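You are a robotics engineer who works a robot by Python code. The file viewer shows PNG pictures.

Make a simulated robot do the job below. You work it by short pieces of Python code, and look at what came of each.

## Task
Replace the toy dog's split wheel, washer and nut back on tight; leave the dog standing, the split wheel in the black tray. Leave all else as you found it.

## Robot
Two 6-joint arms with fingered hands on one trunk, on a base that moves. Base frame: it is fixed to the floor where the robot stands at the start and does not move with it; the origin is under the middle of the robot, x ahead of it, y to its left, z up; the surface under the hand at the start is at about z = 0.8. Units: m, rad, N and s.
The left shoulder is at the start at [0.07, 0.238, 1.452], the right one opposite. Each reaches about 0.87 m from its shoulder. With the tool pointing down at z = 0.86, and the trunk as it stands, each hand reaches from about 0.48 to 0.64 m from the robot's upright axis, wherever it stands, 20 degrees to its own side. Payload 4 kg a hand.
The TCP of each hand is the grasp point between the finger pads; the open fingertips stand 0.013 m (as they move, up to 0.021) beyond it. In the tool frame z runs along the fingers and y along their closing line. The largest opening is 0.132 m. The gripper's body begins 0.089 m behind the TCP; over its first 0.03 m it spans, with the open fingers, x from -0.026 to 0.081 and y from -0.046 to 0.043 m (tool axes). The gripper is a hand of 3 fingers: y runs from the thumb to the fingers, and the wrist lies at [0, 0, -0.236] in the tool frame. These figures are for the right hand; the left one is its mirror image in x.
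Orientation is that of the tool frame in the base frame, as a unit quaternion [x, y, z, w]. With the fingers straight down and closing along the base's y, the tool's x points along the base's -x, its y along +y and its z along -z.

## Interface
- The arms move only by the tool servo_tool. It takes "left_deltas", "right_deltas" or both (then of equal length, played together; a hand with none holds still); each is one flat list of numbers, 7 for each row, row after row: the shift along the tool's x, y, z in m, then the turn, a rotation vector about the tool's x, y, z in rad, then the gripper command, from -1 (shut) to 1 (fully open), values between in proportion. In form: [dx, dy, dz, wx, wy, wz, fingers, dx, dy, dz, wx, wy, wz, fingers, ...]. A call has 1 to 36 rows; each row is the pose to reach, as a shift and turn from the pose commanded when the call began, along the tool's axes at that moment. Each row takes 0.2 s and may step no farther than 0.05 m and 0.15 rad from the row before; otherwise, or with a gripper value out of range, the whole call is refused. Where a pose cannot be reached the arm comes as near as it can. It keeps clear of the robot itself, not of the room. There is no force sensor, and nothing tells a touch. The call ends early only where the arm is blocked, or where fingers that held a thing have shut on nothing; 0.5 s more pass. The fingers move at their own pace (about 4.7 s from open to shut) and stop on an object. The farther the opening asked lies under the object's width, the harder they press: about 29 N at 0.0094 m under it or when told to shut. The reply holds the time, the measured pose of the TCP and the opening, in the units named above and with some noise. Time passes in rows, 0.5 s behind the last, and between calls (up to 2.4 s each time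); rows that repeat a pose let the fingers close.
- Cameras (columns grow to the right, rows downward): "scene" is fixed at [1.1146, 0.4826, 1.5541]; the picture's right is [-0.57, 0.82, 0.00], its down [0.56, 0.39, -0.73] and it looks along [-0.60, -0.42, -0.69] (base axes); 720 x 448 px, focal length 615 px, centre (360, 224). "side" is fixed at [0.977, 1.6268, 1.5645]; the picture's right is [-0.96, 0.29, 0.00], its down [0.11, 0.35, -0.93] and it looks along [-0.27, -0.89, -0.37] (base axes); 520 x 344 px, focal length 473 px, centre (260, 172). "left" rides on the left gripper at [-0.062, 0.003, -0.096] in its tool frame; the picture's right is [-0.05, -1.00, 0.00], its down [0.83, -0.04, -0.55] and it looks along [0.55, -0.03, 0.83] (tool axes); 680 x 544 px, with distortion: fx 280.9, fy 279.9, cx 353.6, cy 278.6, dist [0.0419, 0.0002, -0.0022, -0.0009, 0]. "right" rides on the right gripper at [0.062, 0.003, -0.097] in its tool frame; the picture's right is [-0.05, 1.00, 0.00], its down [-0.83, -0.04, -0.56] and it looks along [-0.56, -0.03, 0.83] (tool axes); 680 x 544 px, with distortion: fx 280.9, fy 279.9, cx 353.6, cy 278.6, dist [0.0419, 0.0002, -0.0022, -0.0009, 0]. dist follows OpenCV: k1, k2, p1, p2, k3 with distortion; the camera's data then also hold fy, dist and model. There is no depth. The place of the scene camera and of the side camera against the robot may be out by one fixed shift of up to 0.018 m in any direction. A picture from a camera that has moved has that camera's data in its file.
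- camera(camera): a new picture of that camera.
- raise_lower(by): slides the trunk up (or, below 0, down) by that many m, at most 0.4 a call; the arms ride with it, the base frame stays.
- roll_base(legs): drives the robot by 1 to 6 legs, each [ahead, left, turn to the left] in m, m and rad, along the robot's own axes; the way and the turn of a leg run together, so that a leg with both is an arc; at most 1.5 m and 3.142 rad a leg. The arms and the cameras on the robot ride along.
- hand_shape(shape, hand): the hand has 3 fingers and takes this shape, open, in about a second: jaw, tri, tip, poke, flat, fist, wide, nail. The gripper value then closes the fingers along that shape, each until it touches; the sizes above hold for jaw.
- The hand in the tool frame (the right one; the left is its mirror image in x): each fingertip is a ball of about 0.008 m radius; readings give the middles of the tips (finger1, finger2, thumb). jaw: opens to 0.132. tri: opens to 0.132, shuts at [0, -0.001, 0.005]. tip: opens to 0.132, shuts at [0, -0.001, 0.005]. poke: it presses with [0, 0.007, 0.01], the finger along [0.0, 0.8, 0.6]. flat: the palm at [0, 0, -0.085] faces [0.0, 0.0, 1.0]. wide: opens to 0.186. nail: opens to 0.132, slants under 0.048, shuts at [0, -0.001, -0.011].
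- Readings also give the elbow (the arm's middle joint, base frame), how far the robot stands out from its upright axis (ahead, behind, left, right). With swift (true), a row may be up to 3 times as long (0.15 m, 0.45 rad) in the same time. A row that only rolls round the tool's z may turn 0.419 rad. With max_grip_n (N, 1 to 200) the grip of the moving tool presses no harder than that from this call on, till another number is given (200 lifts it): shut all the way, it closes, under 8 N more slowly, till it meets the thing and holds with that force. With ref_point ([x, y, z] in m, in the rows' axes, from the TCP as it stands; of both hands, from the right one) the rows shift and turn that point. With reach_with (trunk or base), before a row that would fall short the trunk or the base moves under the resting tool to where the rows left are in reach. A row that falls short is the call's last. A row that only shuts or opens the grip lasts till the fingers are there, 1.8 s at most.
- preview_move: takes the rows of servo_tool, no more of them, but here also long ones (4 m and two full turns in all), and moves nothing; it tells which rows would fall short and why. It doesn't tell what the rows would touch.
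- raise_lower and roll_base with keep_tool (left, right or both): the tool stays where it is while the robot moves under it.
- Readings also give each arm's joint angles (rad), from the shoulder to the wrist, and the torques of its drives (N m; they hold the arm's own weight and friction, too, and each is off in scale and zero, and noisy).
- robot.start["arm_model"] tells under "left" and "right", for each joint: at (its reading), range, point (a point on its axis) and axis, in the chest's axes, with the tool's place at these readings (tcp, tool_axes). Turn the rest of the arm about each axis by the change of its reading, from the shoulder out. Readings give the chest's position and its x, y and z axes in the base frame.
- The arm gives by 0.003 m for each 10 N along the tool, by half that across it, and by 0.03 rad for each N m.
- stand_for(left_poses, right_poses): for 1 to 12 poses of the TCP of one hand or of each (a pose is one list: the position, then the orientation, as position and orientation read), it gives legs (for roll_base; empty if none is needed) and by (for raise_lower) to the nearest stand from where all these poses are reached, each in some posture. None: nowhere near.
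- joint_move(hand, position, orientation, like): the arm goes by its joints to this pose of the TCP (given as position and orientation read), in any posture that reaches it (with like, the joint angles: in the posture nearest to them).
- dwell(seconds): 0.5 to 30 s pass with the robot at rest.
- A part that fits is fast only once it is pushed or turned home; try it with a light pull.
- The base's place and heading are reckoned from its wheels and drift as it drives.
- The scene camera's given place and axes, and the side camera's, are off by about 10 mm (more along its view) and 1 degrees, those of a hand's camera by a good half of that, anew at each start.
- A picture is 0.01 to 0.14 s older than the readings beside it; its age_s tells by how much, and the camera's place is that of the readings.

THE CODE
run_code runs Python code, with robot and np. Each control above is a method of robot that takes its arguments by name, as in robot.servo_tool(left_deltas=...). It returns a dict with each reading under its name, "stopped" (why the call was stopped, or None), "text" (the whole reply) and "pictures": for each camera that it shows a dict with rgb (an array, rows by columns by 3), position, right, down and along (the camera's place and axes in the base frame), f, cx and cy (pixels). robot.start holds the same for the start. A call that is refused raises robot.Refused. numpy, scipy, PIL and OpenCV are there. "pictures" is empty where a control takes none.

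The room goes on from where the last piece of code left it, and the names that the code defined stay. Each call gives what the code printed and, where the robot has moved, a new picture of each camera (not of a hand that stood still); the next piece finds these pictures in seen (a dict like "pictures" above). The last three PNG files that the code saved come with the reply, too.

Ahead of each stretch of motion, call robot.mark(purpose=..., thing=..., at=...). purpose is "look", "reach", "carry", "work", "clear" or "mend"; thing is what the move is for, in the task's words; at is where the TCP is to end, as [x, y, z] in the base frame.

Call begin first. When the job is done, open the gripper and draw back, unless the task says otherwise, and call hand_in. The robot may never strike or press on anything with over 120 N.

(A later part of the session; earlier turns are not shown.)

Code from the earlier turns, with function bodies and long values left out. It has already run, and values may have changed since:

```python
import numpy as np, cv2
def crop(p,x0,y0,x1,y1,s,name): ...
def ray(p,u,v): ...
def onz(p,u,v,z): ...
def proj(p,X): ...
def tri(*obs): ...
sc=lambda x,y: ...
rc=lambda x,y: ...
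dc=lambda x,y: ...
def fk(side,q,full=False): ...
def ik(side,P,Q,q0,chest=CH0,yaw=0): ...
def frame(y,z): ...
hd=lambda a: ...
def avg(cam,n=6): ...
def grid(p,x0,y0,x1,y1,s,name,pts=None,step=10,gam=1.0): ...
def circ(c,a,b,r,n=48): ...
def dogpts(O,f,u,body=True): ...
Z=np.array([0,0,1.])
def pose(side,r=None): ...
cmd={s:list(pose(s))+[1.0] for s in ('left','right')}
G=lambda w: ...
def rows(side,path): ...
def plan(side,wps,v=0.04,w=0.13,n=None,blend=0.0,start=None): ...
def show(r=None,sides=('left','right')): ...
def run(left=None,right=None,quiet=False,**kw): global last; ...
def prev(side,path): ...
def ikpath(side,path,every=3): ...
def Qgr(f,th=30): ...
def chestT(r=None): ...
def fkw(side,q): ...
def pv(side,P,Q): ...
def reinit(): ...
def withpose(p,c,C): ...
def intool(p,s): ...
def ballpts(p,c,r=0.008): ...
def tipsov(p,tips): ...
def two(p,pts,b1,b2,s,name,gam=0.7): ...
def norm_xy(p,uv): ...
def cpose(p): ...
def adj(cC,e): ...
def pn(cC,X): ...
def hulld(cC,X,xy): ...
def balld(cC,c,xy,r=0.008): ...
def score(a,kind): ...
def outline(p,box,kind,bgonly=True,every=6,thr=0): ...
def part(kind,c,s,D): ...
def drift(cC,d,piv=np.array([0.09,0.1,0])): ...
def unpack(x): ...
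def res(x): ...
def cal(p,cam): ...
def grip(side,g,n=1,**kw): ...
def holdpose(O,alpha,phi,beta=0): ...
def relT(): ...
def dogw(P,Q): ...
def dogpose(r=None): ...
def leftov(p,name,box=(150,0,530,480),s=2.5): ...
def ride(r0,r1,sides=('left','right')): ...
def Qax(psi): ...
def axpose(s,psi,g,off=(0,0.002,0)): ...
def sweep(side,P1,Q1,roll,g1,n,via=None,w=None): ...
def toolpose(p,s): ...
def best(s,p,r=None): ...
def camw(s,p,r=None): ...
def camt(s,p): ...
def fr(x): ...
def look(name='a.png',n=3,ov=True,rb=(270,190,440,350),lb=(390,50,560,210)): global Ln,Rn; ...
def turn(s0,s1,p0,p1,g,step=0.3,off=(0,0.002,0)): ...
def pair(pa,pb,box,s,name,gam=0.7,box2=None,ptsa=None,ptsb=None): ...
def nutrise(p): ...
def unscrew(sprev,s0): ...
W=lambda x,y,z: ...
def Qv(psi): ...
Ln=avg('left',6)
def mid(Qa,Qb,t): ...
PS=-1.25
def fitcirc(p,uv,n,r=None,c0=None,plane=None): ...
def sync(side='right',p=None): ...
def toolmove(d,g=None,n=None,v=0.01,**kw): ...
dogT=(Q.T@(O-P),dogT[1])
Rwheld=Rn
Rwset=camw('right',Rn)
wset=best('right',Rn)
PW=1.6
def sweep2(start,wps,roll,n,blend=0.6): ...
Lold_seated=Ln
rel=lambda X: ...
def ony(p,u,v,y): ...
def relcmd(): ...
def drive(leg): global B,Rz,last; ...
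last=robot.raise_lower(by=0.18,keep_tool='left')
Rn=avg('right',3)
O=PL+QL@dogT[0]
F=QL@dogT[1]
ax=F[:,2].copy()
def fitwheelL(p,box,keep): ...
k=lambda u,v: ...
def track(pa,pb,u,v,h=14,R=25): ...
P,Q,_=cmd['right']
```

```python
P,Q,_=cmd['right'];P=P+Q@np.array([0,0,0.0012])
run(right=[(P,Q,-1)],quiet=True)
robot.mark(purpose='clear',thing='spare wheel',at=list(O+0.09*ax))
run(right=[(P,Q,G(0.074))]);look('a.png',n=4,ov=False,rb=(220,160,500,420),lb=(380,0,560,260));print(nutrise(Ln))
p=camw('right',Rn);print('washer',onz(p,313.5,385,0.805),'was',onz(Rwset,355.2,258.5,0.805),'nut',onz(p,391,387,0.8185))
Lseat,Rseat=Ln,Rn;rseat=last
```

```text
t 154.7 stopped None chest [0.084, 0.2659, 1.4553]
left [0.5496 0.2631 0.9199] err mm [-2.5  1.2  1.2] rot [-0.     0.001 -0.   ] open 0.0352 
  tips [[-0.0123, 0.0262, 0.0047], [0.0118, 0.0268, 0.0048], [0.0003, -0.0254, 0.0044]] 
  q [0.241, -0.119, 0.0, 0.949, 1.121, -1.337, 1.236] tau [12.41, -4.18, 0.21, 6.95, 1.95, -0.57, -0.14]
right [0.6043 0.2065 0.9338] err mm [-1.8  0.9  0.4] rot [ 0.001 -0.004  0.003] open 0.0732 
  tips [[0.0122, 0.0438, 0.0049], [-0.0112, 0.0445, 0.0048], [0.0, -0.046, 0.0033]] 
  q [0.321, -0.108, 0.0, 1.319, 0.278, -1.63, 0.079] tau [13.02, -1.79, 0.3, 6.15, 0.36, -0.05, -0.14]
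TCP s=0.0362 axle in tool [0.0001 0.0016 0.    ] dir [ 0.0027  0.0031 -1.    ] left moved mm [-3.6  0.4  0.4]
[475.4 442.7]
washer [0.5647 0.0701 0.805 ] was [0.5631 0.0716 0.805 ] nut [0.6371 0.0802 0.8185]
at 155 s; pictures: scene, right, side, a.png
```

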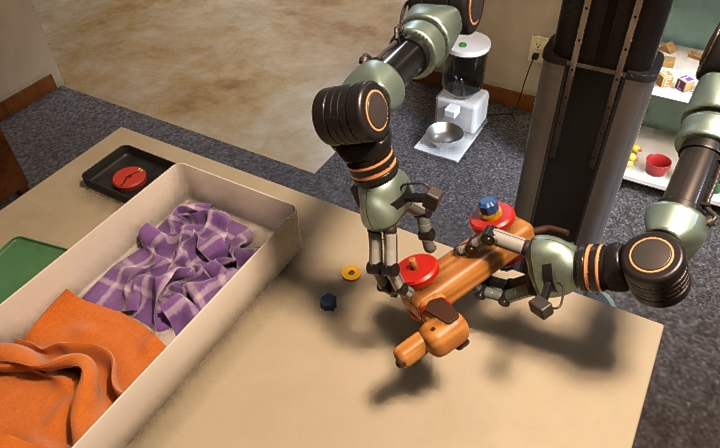

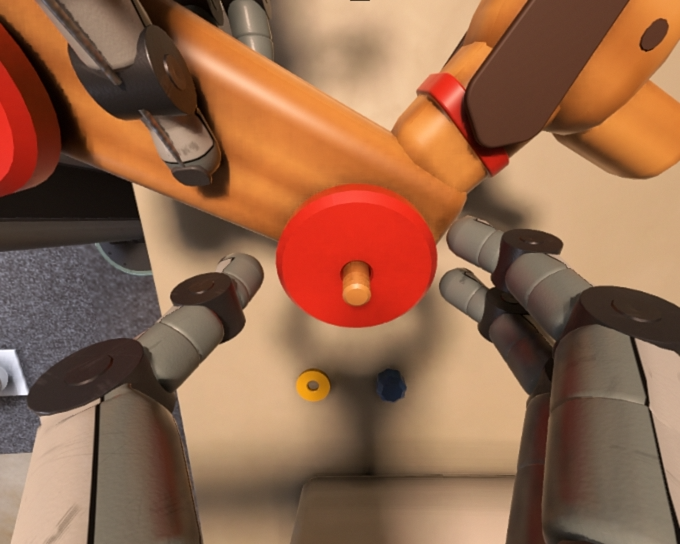

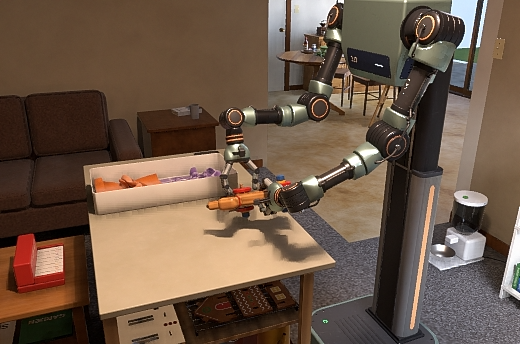

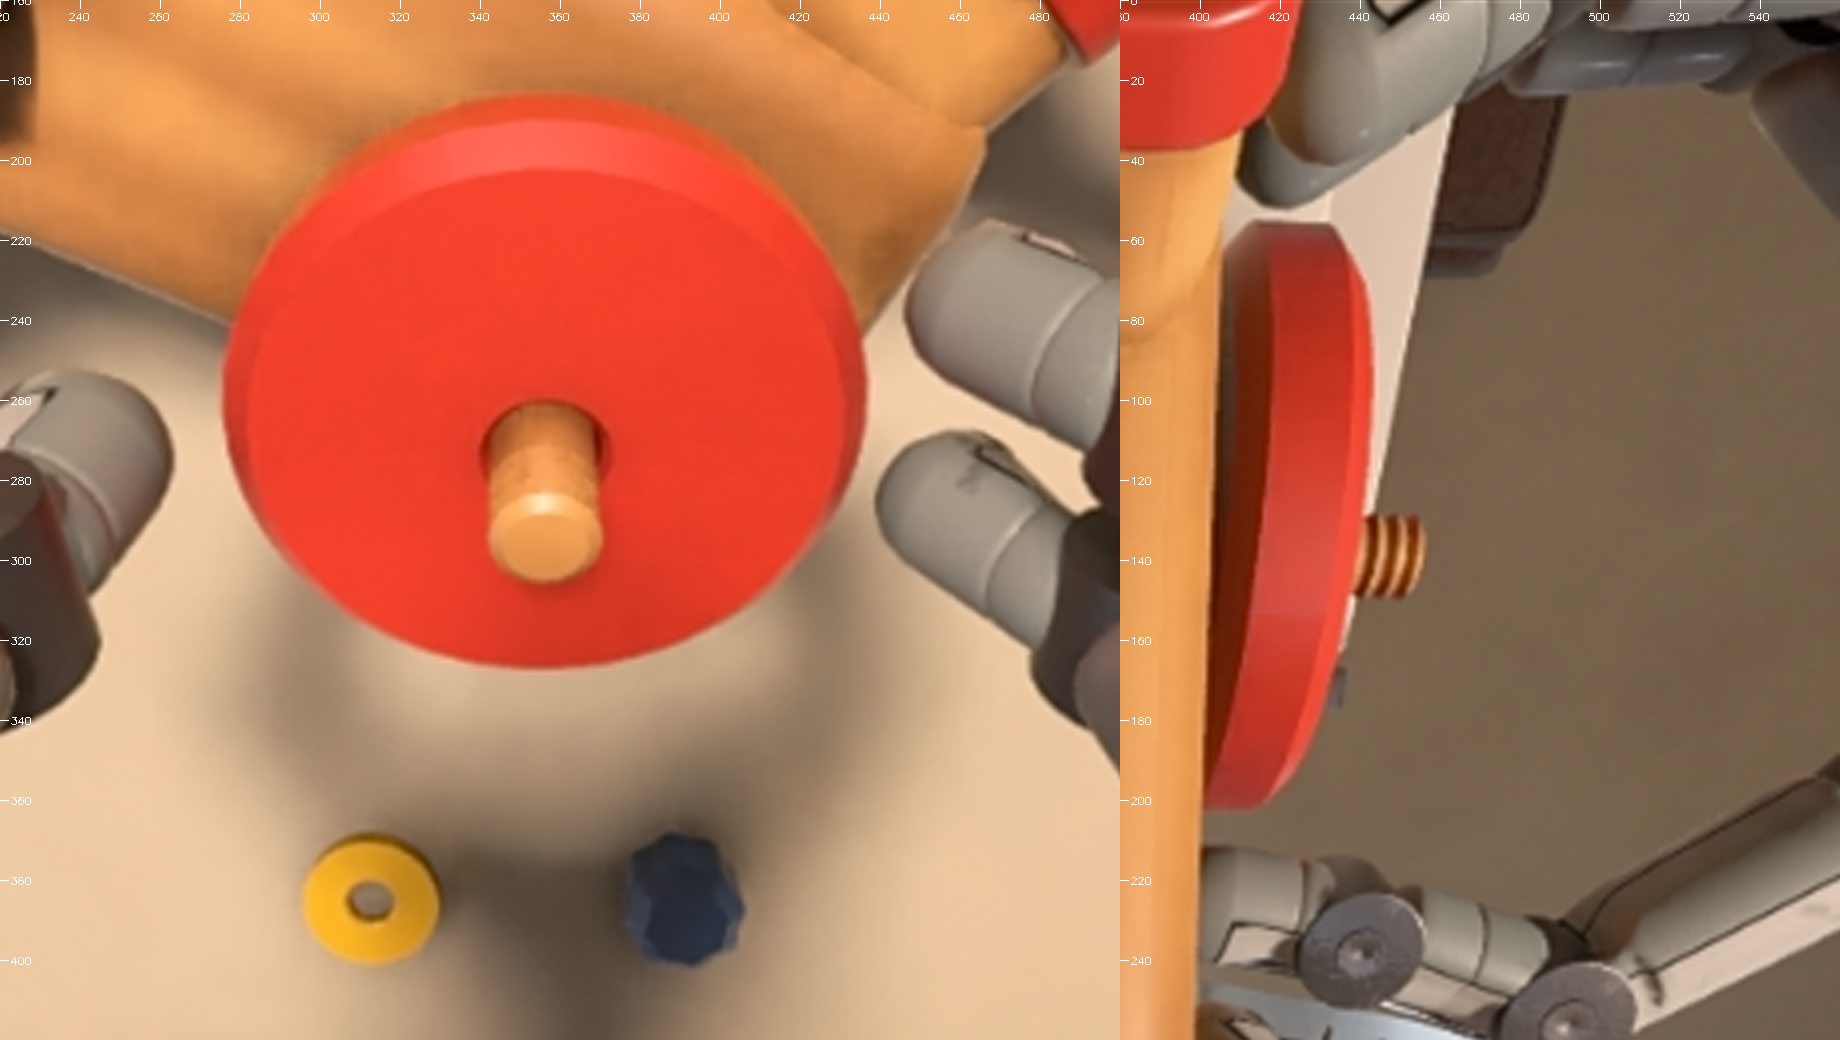

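```python
Pl,Ql=best('left',Lseat,rseat);tip,e=tri((camw('right',Rseat),356.5,295.7),(camw('left',Lseat),452.3,139.3));print(tip,e,(tip-(Pl+Ql@dogT[0]))@F)
O=tip-0.051*ax;dogT=(Ql.T@(O-Pl),dogT[1])
cmd['right'][0]=cmd['right'][0]+[-0.0006,0.0015,0.0002]
Pw=np.array([0.5645,0.0705,0.805])-Qv(PS)@np.array([0.001,0.002,0])
P,Q,g=cmd['right'];p1=[(P+Q@np.array([0,0,-d]),Q,g) for d in (0.008,0.026)]
pr=p1+sweep2(p1[-1],[(P+Q@np.array([-0.01,0,-0.06]),None,G(0.07)),(W(0.505,-0.21,0.965),mid(Qax(PW),Qv(PW),0.6),G(0.06)),(np.r_[Pw[:2],0.88],Qv(PW),G(0.042)),(np.r_[Pw[:2],0.828],Qv(PW),G(0.036))],PS-PW,22)
prev('right',pr)
robot.mark(purpose='reach',thing='washer',at=list(np.r_[Pw[:2],0.816]))
run(right=pr);Rn=avg('right',4);grid(Rn,305,195,405,295,9,'a.png')
```

```text
[0.607  0.2027 0.9478] [0.0, 0.0] [-0.0005  0.0007  0.0506]
every row is in reach
right fingertips at the last pose, as now bent (base frame): [[0.521, 0.069, 0.823], [0.527, 0.092, 0.823], [0.612, 0.06, 0.824]]
t 159.9 stopped None chest [0.0839, 0.2656, 1.4553]
left [0.5497 0.2629 0.9198] err mm [-2.4  1.   1.1] rot [-0.     0.001 -0.   ] open 0.0352 
  tips [[-0.0123, 0.0262, 0.0047], [0.0118, 0.0268, 0.0048], [0.0003, -0.0254, 0.0044]] 
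  q [0.241, -0.119, 0.0, 0.948, 1.121, -1.337, 1.236] tau [12.17, -4.03, 0.22, 6.97, 1.96, -0.59, -0.14]
right [0.5665 0.0707 0.8281] err mm [-0.2 -0.3  0.1] rot [-0.003 -0.002  0.003] open 0.0362 
  tips [[0.0122, 0.0253, 0.0041], [-0.012, 0.0267, 0.0043], [0.0003, -0.0266, 0.0038]] 
  q [0.18, -0.003, 0.0, 1.229, -0.009, -1.407, -2.824] tau [10.53, -0.01, 0.45, 5.94, -0.13, -0.08, -0.09]
at 160 s; pictures: scene, right, side, a.png
```

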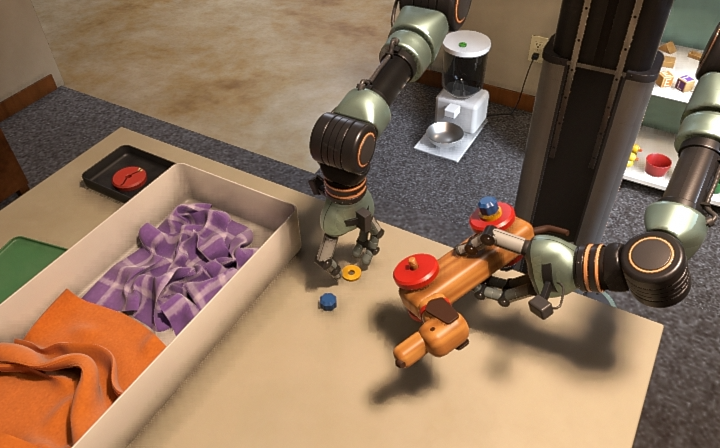

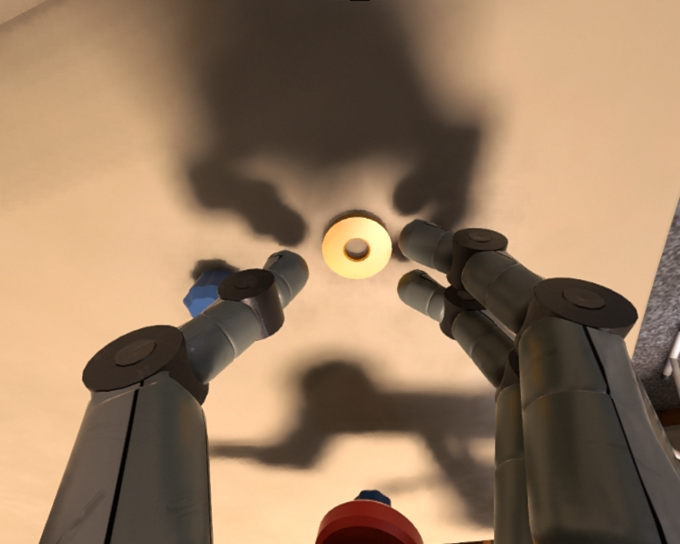

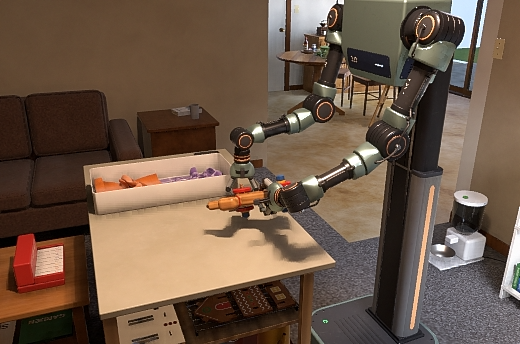

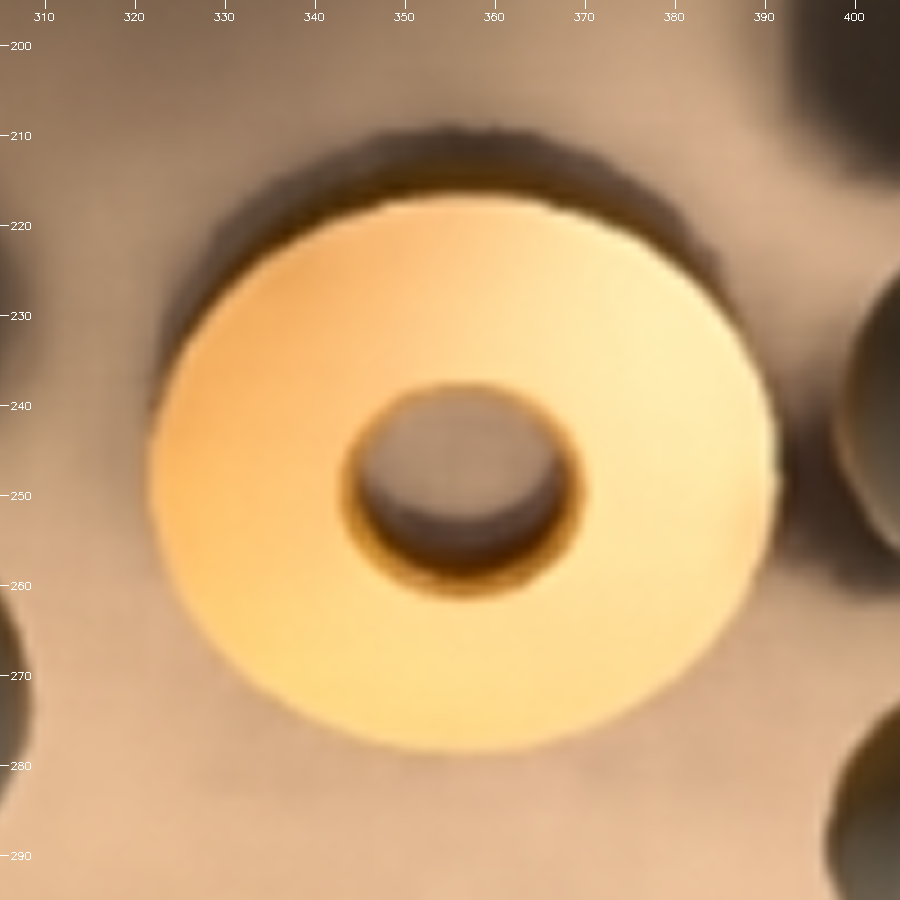

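```python
pt=camt('right',Rn)
c1,_,e=fitcirc(pt,[(321.5,247),(391.6,247),(356.5,216.3),(356.5,278.6)],Z,r=0.01618,c0=np.array([0,0,.02]));c0_,_,e0=fitcirc(pt,[(318,256),(393,256),(355.3,223.5),(355.3,288.6)],Z,r=0.01618,c0=np.array([0,0,.02]))
print(c1,c0_,best('right',Rn)[0],wset[0])
toolmove([0,0,0.0118],n=4);Rn=avg('right',3);print(best('right',Rn)[0]);pair(Rwheld,Rn,(290,190,430,330),5,'a.png')
```

```text
[0.0005 0.0016 0.0206] [0.0013 0.0011 0.0111] [0.5658 0.0715 0.8278] [0.5642 0.0716 0.8181]
t 161.1 stopped None chest [0.0837, 0.2656, 1.4553]
left [0.5496 0.263  0.9198] err mm [-2.5  1.1  1.1] rot [-0.     0.001 -0.   ] open 0.0352 
  tips [[-0.0123, 0.0262, 0.0047], [0.0118, 0.0268, 0.0048], [0.0003, -0.0254, 0.0044]] 
  q [0.241, -0.119, 0.0, 0.948, 1.121, -1.337, 1.236] tau [12.19, -3.97, 0.21, 6.99, 1.95, -0.59, -0.13]
right [0.5657 0.0716 0.816 ] err mm [-1.   0.6 -0.2] rot [-0.006 -0.002  0.002] open 0.0366 
  tips [[0.0122, 0.0253, 0.0041], [-0.012, 0.0267, 0.0043], [0.0003, -0.0266, 0.0038]] 
  q [0.19, -0.005, 0.0, 1.18, -0.01, -1.367, -2.82] tau [10.54, 0.74, 0.06, 6.3, 0.0, -0.08, -0.12]
[0.5654 0.0718 0.8161]
at 161 s; pictures: scene, right, side, a.png
```

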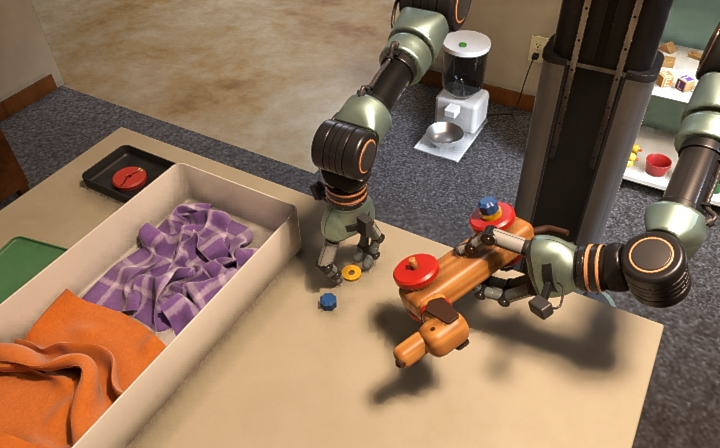

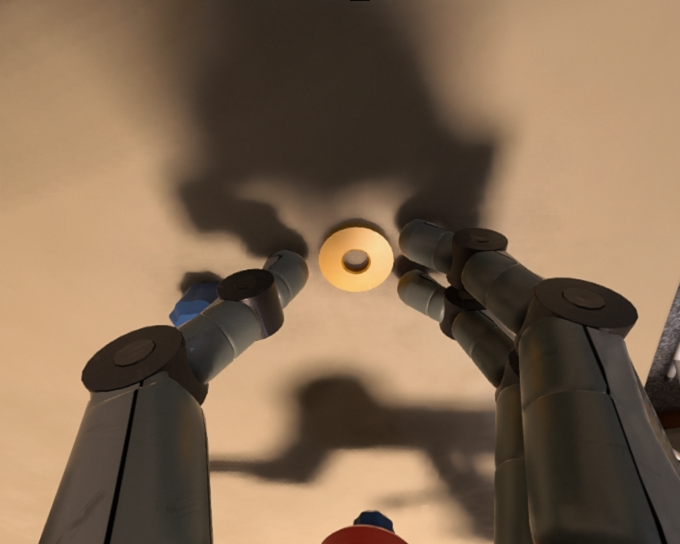

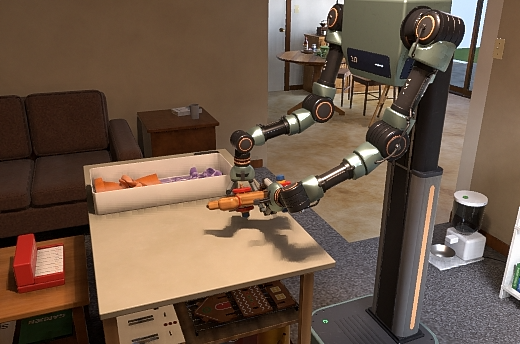

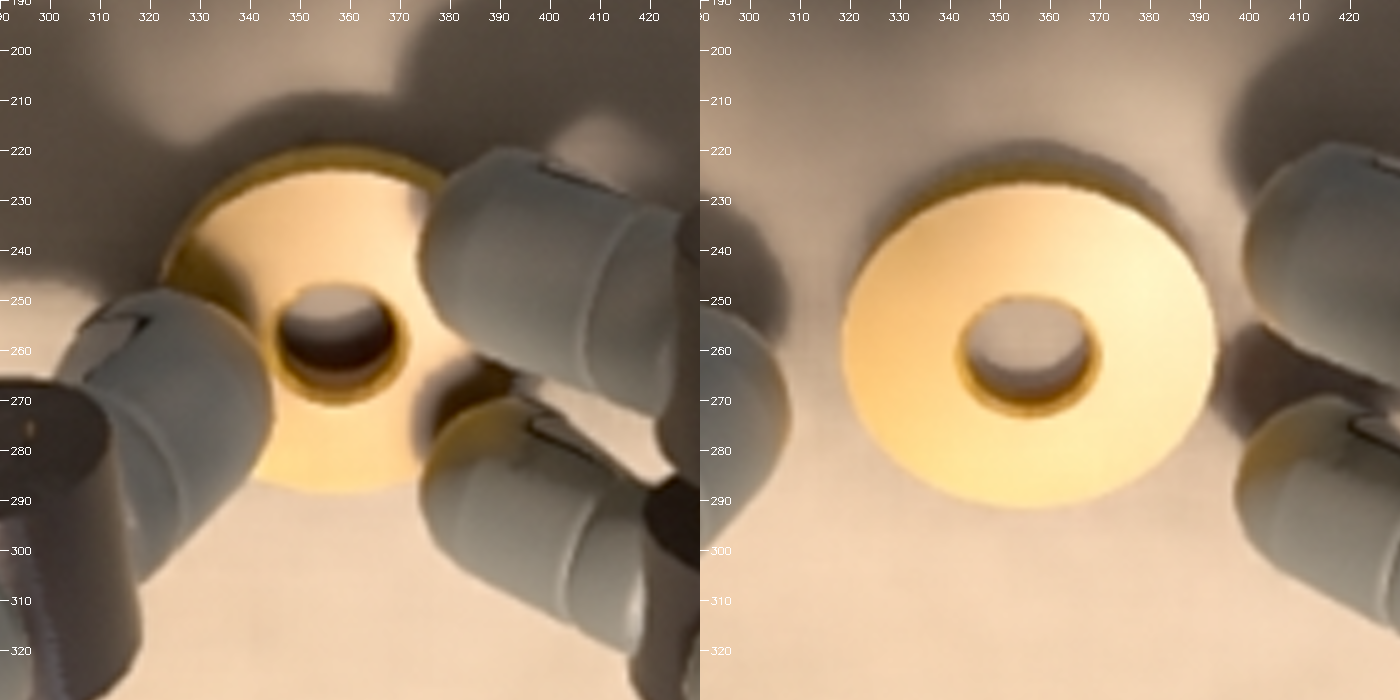

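```python
grip('right',-1,max_grip_n=8);Rb=avg('right',3)
robot.mark(purpose='carry',thing='washer',at=list(O+0.054*ax))
P,Q,_=cmd['right'];run(right=[(P+[0,0,d],Q,-1) for d in (0.005,0.013)]);Rn=avg('right',3);pair(Rb,Rn,(290,190,430,330),5,'a.png')
Sn=avg('scene',4);grid(Sn,320,240,385,295,14,'b.png')
```

```text
t 162.8 stopped None chest [0.085, 0.2679, 1.4551]
left [0.5484 0.2644 0.9193] err mm [-3.7  2.5  0.6] rot [-0.     0.001 -0.   ] open 0.0352 
  tips [[-0.0123, 0.0262, 0.0047], [0.0118, 0.0268, 0.0048], [0.0003, -0.0254, 0.0044]] 
  q [0.243, -0.117, 0.0, 0.944, 1.122, -1.337, 1.234] tau [11.72, -3.85, 0.27, 7.29, 1.93, -0.61, -0.1]
right [0.5659 0.0707 0.8177] err mm [-0.8 -0.3  1.5] rot [-0.006 -0.002  0.002] open 0.0107 
  tips [[0.0115, 0.0162, 0.0046], [-0.0114, 0.0161, 0.0053], [0.0004, -0.0124, 0.0042]] 
  q [0.19, -0.005, 0.0, 1.183, -0.01, -1.37, -2.82] tau [10.17, 0.15, 0.15, 4.97, 0.02, 0.07, -0.11]
t 163.8 stopped None chest [0.0848, 0.2673, 1.455]
left [0.5484 0.2643 0.9191] err mm [-3.7  2.4  0.4] rot [-0.     0.001 -0.   ] open 0.0352 
  tips [[-0.0123, 0.0262, 0.0047], [0.0118, 0.0268, 0.0048], [0.0003, -0.0254, 0.0044]] 
  q [0.243, -0.117, 0.0, 0.946, 1.122, -1.337, 1.236] tau [12.73, -4.09, 0.2, 6.79, 1.97, -0.55, -0.15]
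right [0.5673 0.0703 0.8291] err mm [ 0.6 -0.7 -0.1] rot [-0.006 -0.002  0.002] open 0.0106 
  tips [[0.0115, 0.0162, 0.0046], [-0.0114, 0.0161, 0.0053], [-0.0005, -0.0133, 0.0041]] 
  q [0.182, -0.005, 0.0, 1.232, -0.01, -1.412, -2.82] tau [11.43, -0.23, 0.26, 5.91, -0.04, -0.04, -0.11]
at 164 s; pictures: scene, right, side, a.png, b.png
```

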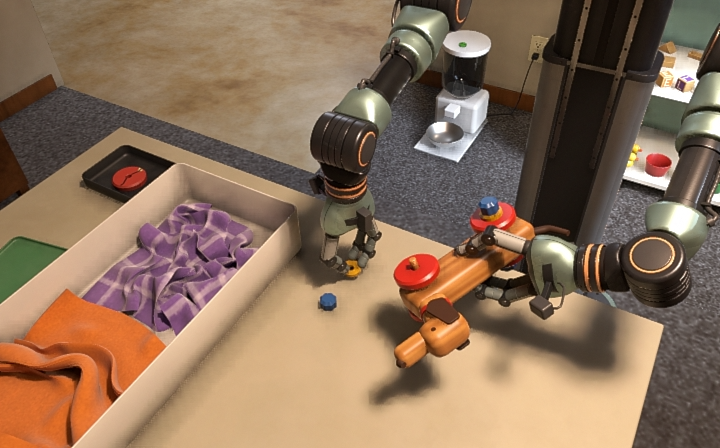

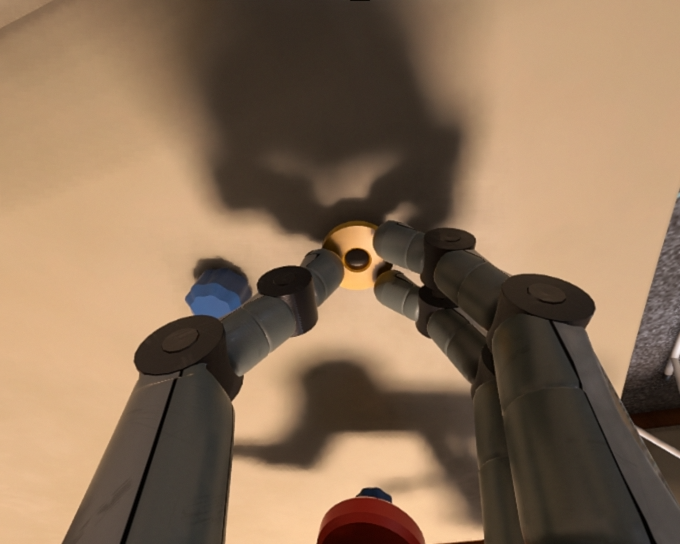

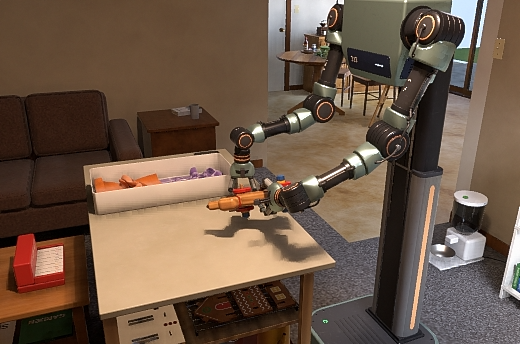

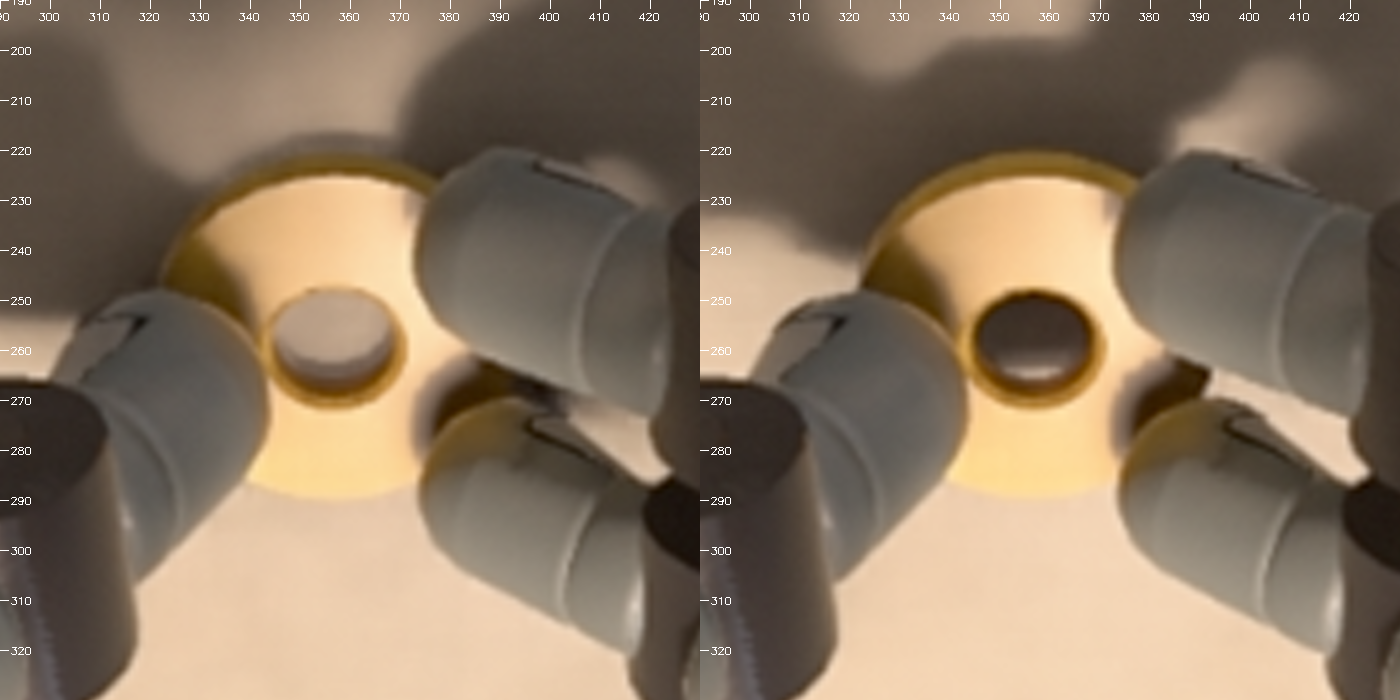

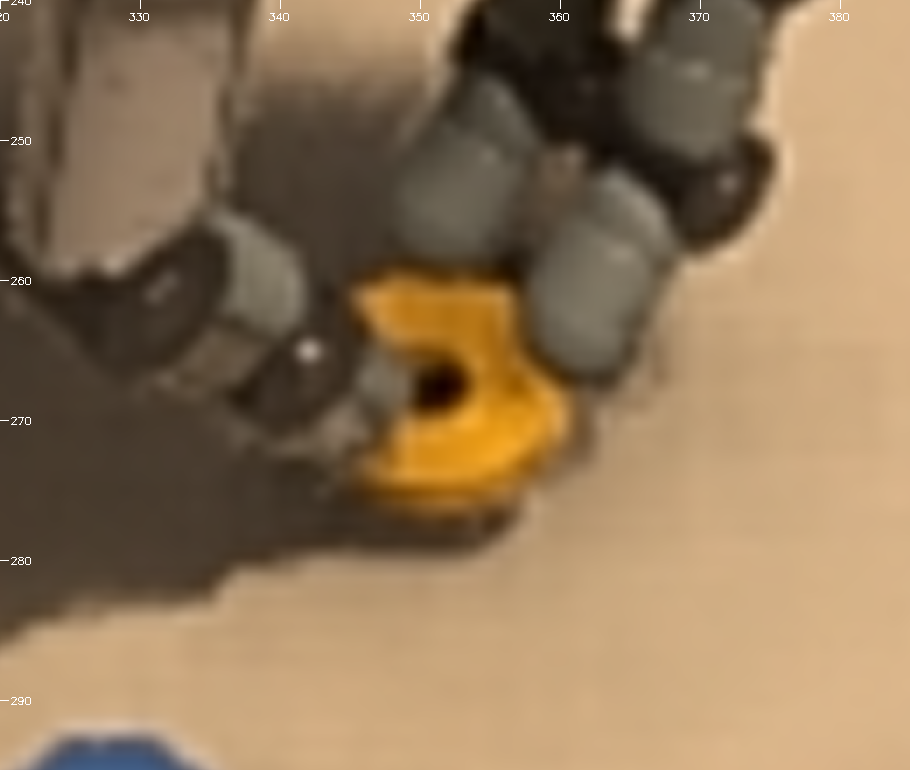

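```python
def intoolz(p,u,v,z): return onz(camt('right',p),u,v,z)
cwash=intoolz(Rn,356.7,259.4,0.0117);print(cwash);OFW=(cwash[0],cwash[1],0)
Pl,Ql=best('left',avg('left',1));O=Pl+Ql@dogT[0]
P,Q,_=cmd['right']
pr=plan('right',[(P+[0,0,0.04],None,-1),(W(0.50,-0.215,0.955),mid(Qv(PS),Qax(PS),0.4),-1),axpose(0.105,PS,-1,OFW),axpose(0.085,PS,-1,OFW)],v=0.027,blend=0.8)
pr+=plan('right',[axpose(0.073,PS,-1,OFW)],n=3,start=pr[-1])
robot.mark(purpose='carry',thing='washer',at=list(O+0.054*ax))
run(right=pr);look('a.png',n=5,ov=False);pair(Rn,Ln,(320,220,400,300),10,'b.png',box2=(420,100,500,180),gam=0.7)
```

```text
[0.0005 0.0016 0.0117]
t 166.9 stopped None chest [0.085, 0.2674, 1.455]
left [0.5485 0.2643 0.9191] err mm [-3.6  2.4  0.4] rot [-0.     0.001 -0.   ] open 0.0352 
  tips [[-0.0123, 0.0262, 0.0047], [0.0118, 0.0268, 0.0048], [0.0003, -0.0254, 0.0044]] 
  q [0.241, -0.117, 0.0, 0.948, 1.122, -1.337, 1.236] tau [12.32, -3.92, 0.21, 7.11, 1.95, -0.59, -0.13]
right [0.607  0.1971 0.9694] err mm [-1.9  1.5  1.8] rot [-0.002 -0.002  0.002] open 0.0106 
  tips [[0.0115, 0.0162, 0.0046], [-0.0114, 0.0161, 0.0053], [-0.0005, -0.0133, 0.0041]] 
  q [0.332, -0.089, 0.0, 1.417, 0.295, -1.74, -2.742] tau [12.61, -1.9, -0.1, 5.95, 0.21, 0.01, -0.15]
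TCP s=0.0740 axle in tool [ 0.0012 -0.0005  0.    ] dir [ 0.0006 -0.0009 -1.    ] left moved mm [ 0.1  0.1 -0. ]
at 167 s; pictures: scene, right, side, a.png, b.png
```

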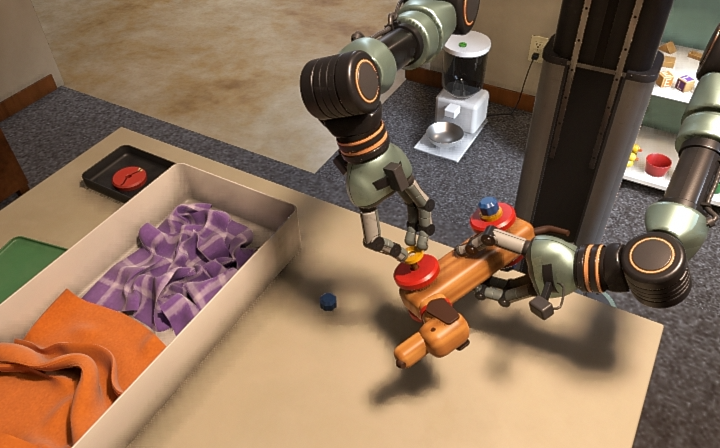

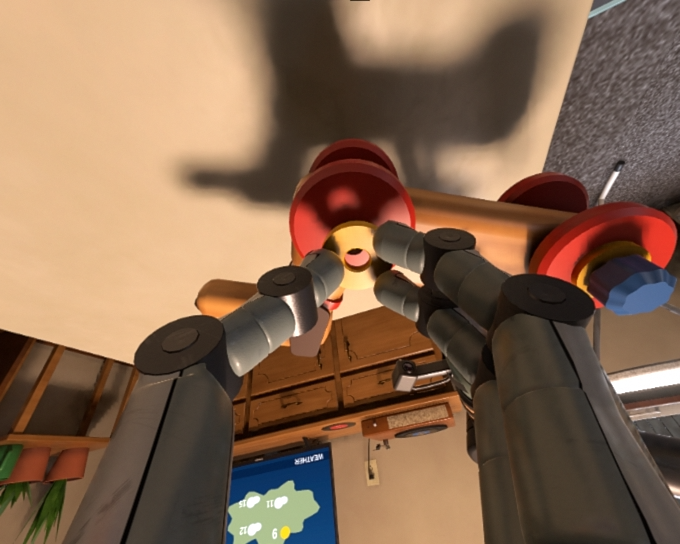

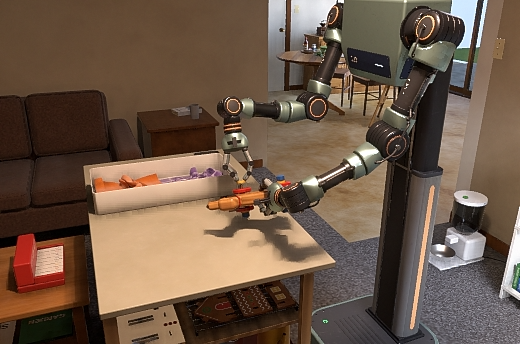

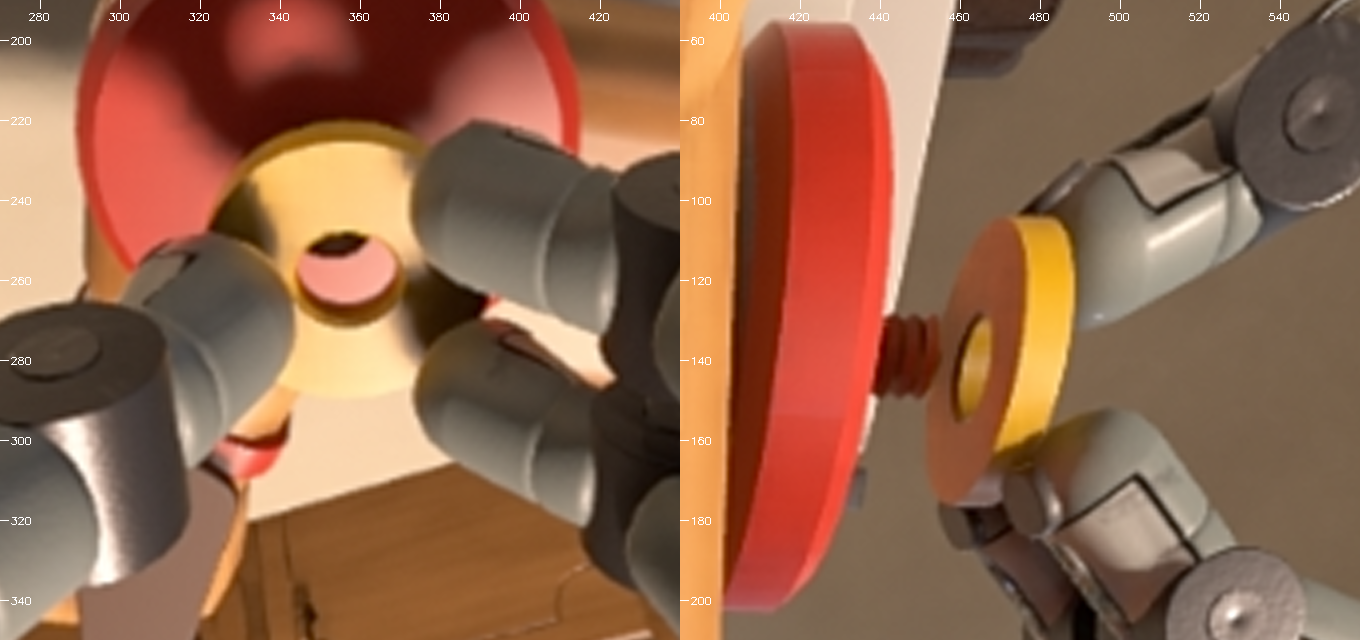

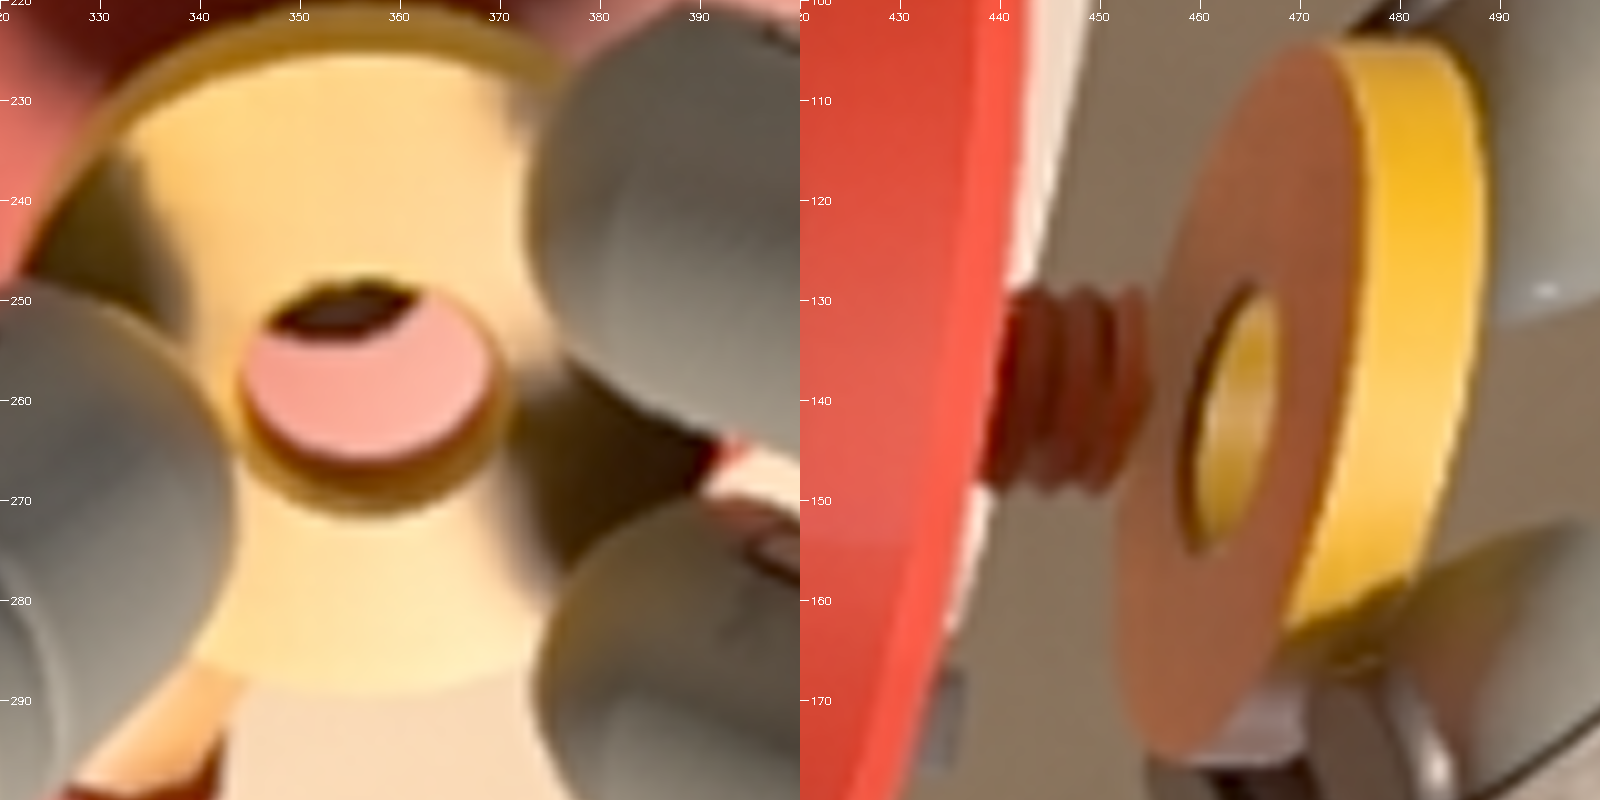

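```python
d=intoolz(Rn,353.3,246.5,0.022)-cwash;print(d)
toolmove([d[0]*0.8,d[1]*0.8,0.0035],n=2);look('a.png',n=4,ov=False);pair(Rn,Ln,(320,220,400,300),10,'a.png',box2=(420,100,500,180),gam=0.7)
```

```text
[ 0.0009 -0.0015  0.0103]
t 167.6 stopped None chest [0.0851, 0.2675, 1.455]
left [0.5486 0.2644 0.9191] err mm [-3.5  2.5  0.4] rot [-0.     0.001 -0.   ] open 0.0352 
  tips [[-0.0123, 0.0262, 0.0047], [0.0118, 0.0268, 0.0048], [0.0003, -0.0254, 0.0044]] 
  q [0.241, -0.117, 0.0, 0.948, 1.122, -1.337, 1.236] tau [12.09, -3.92, 0.22, 7.15, 1.94, -0.6, -0.12]
right [0.6099 0.1957 0.9639] err mm [ 0.1 -0.2 -0.1] rot [-0.002 -0.002  0.002] open 0.0106 
  tips [[0.0115, 0.0162, 0.0046], [-0.0114, 0.0161, 0.0053], [-0.0005, -0.0133, 0.0041]] 
  q [0.337, -0.087, 0.0, 1.398, 0.297, -1.724, -2.745] tau [13.72, -0.79, 0.05, 6.04, 0.35, -0.02, -0.12]
TCP s=0.0703 axle in tool [ 0.0001  0.0025 -0.    ] dir [ 0.     -0.0013 -1.    ] left moved mm [ 0.1  0.2 -0. ]
at 168 s; pictures: scene, right, side, a.png
```

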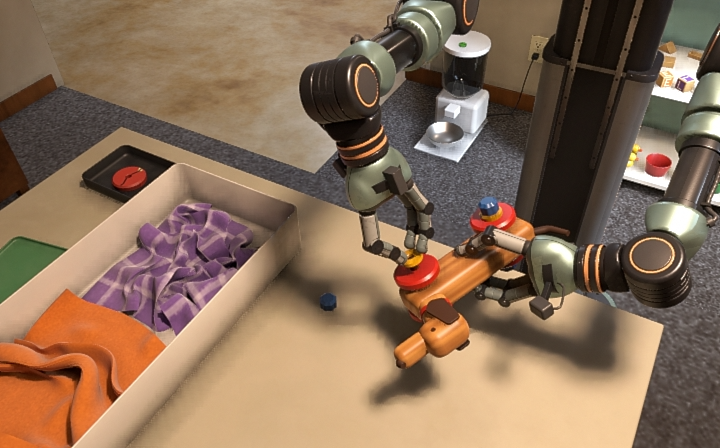

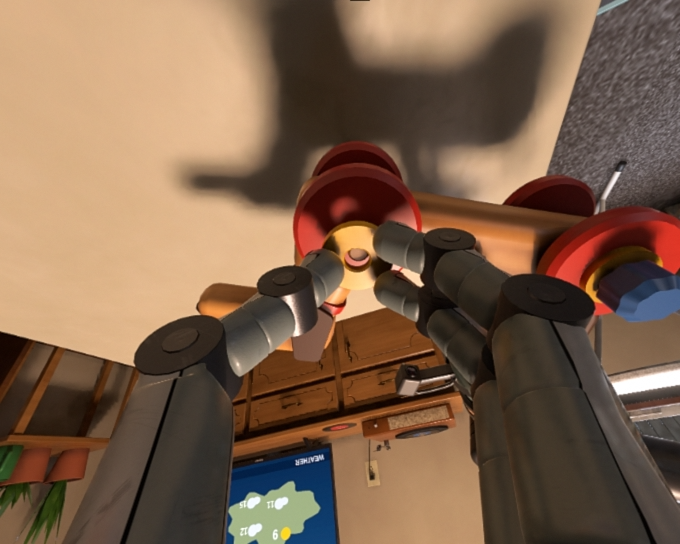

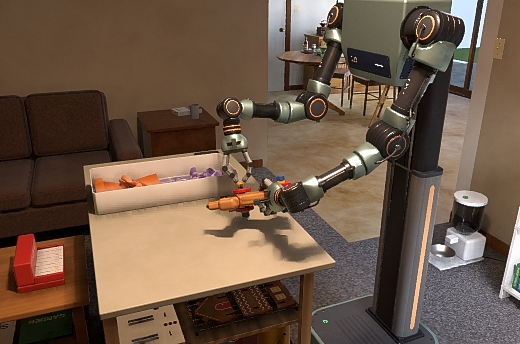

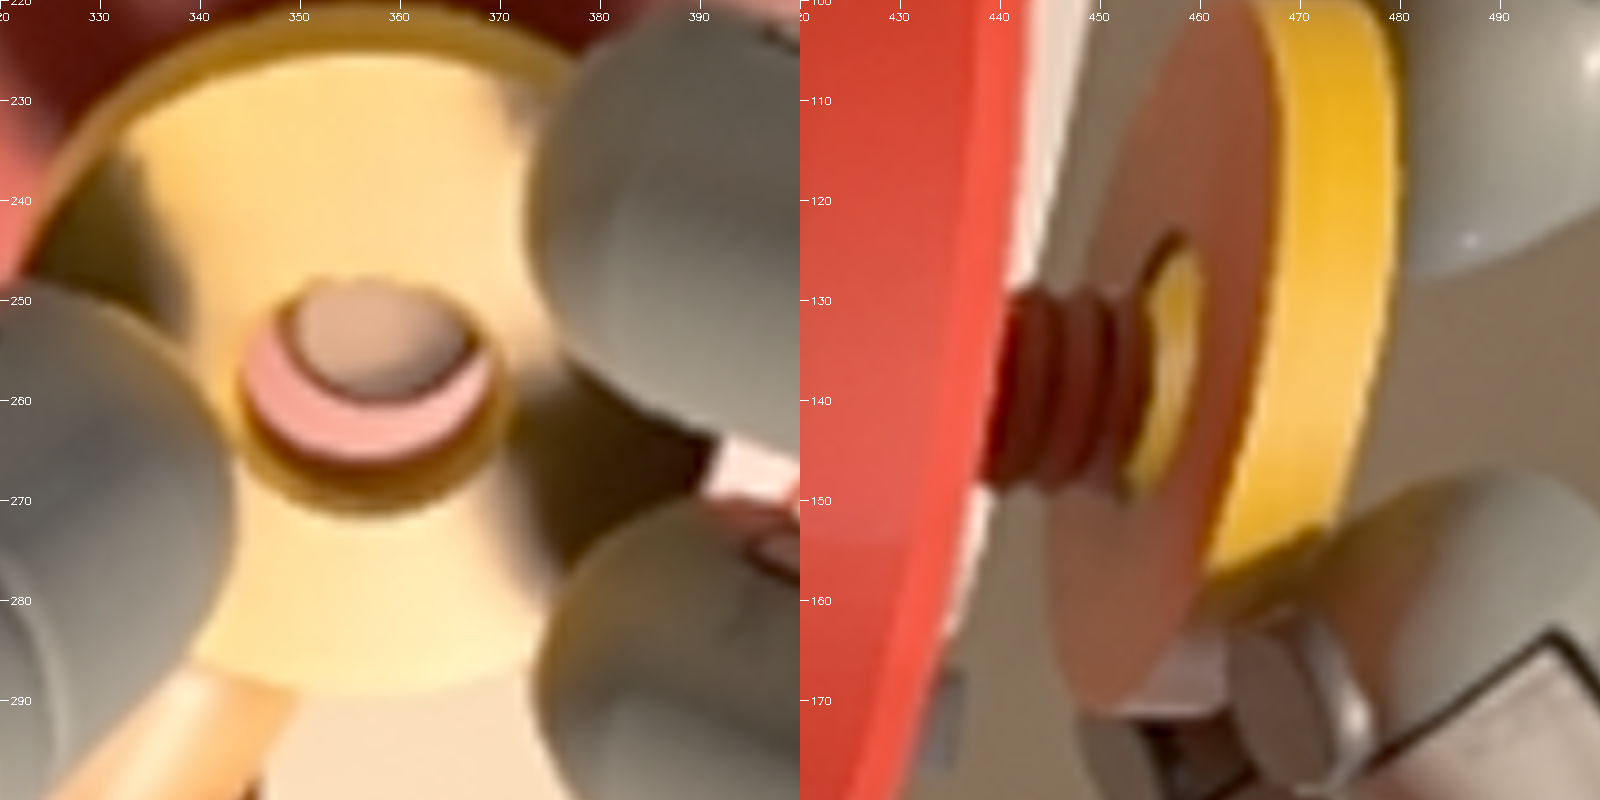

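```python
robot.mark(purpose='work',thing='washer',at=list(O+0.054*ax))
toolmove([0,0.0004,0.0065],n=3);look('a.png',n=3,ov=False);nr=nutrise(Ln);print(nr)
if nr[1]>441.5 and last['left_joint torques'][4]<2.3:
    toolmove([0,0,0.009],n=4);look('b.png',n=3,ov=False);print(nutrise(Ln))
```

```text
t 168.4 stopped None chest [0.0851, 0.2674, 1.455]
left [0.5485 0.2644 0.9191] err mm [-3.6  2.5  0.4] rot [-0.     0.001 -0.   ] open 0.0352 
  tips [[-0.0123, 0.0262, 0.0047], [0.0118, 0.0268, 0.0048], [0.0003, -0.0254, 0.0044]] 
  q [0.241, -0.117, 0.0, 0.948, 1.122, -1.337, 1.236] tau [12.25, -3.98, 0.22, 7.07, 1.94, -0.59, -0.13]
right [0.6091 0.198  0.9582] err mm [-0.  -0.4  0.2] rot [-0.002 -0.001  0.001] open 0.0106 
  tips [[0.0115, 0.0162, 0.0046], [-0.0114, 0.0161, 0.0053], [-0.0005, -0.0133, 0.0041]] 
  q [0.332, -0.091, 0.0, 1.384, 0.291, -1.707, -2.751] tau [13.07, -1.84, 0.16, 6.09, 0.21, 0.01, -0.13]
TCP s=0.0637 axle in tool [-0.0008  0.0019 -0.    ] dir [ 0.0007 -0.0009 -1.    ] left moved mm [ 0.1  0.1 -0. ]
[477.5 442.6]
t 169.5 stopped None chest [0.085, 0.2675, 1.455]
left [0.5484 0.2644 0.9189] err mm [-3.7  2.5  0.2] rot [ 0.001  0.002 -0.001] open 0.0352 
  tips [[-0.0123, 0.0262, 0.0047], [0.0118, 0.0268, 0.0048], [0.0003, -0.0254, 0.0044]] 
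  q [0.241, -0.117, 0.0, 0.948, 1.121, -1.337, 1.236] tau [12.34, -4.08, 0.27, 7.29, 2.14, -0.6, -0.13]
right [0.6082 0.2027 0.9483] err mm [-0.6  1.  -1.3] rot [-0.002 -0.002  0.002] open 0.0106 
  tips [[0.0115, 0.0162, 0.0046], [-0.0114, 0.0161, 0.0053], [-0.0005, -0.0133, 0.0041]] 
  q [0.33, -0.098, 0.0, 1.358, 0.283, -1.679, -2.758] tau [12.65, -1.84, 0.23, 6.04, 0.37, -0.17, -0.14]
TCP s=0.0539 axle in tool [-0.0002  0.0019 -0.    ] dir [ 0.0018 -0.0025 -1.    ] left moved mm [-0.1  0.2 -0.8]
[536.  443.5]
at 170 s; pictures: scene, right, side, a.png, b.png
```

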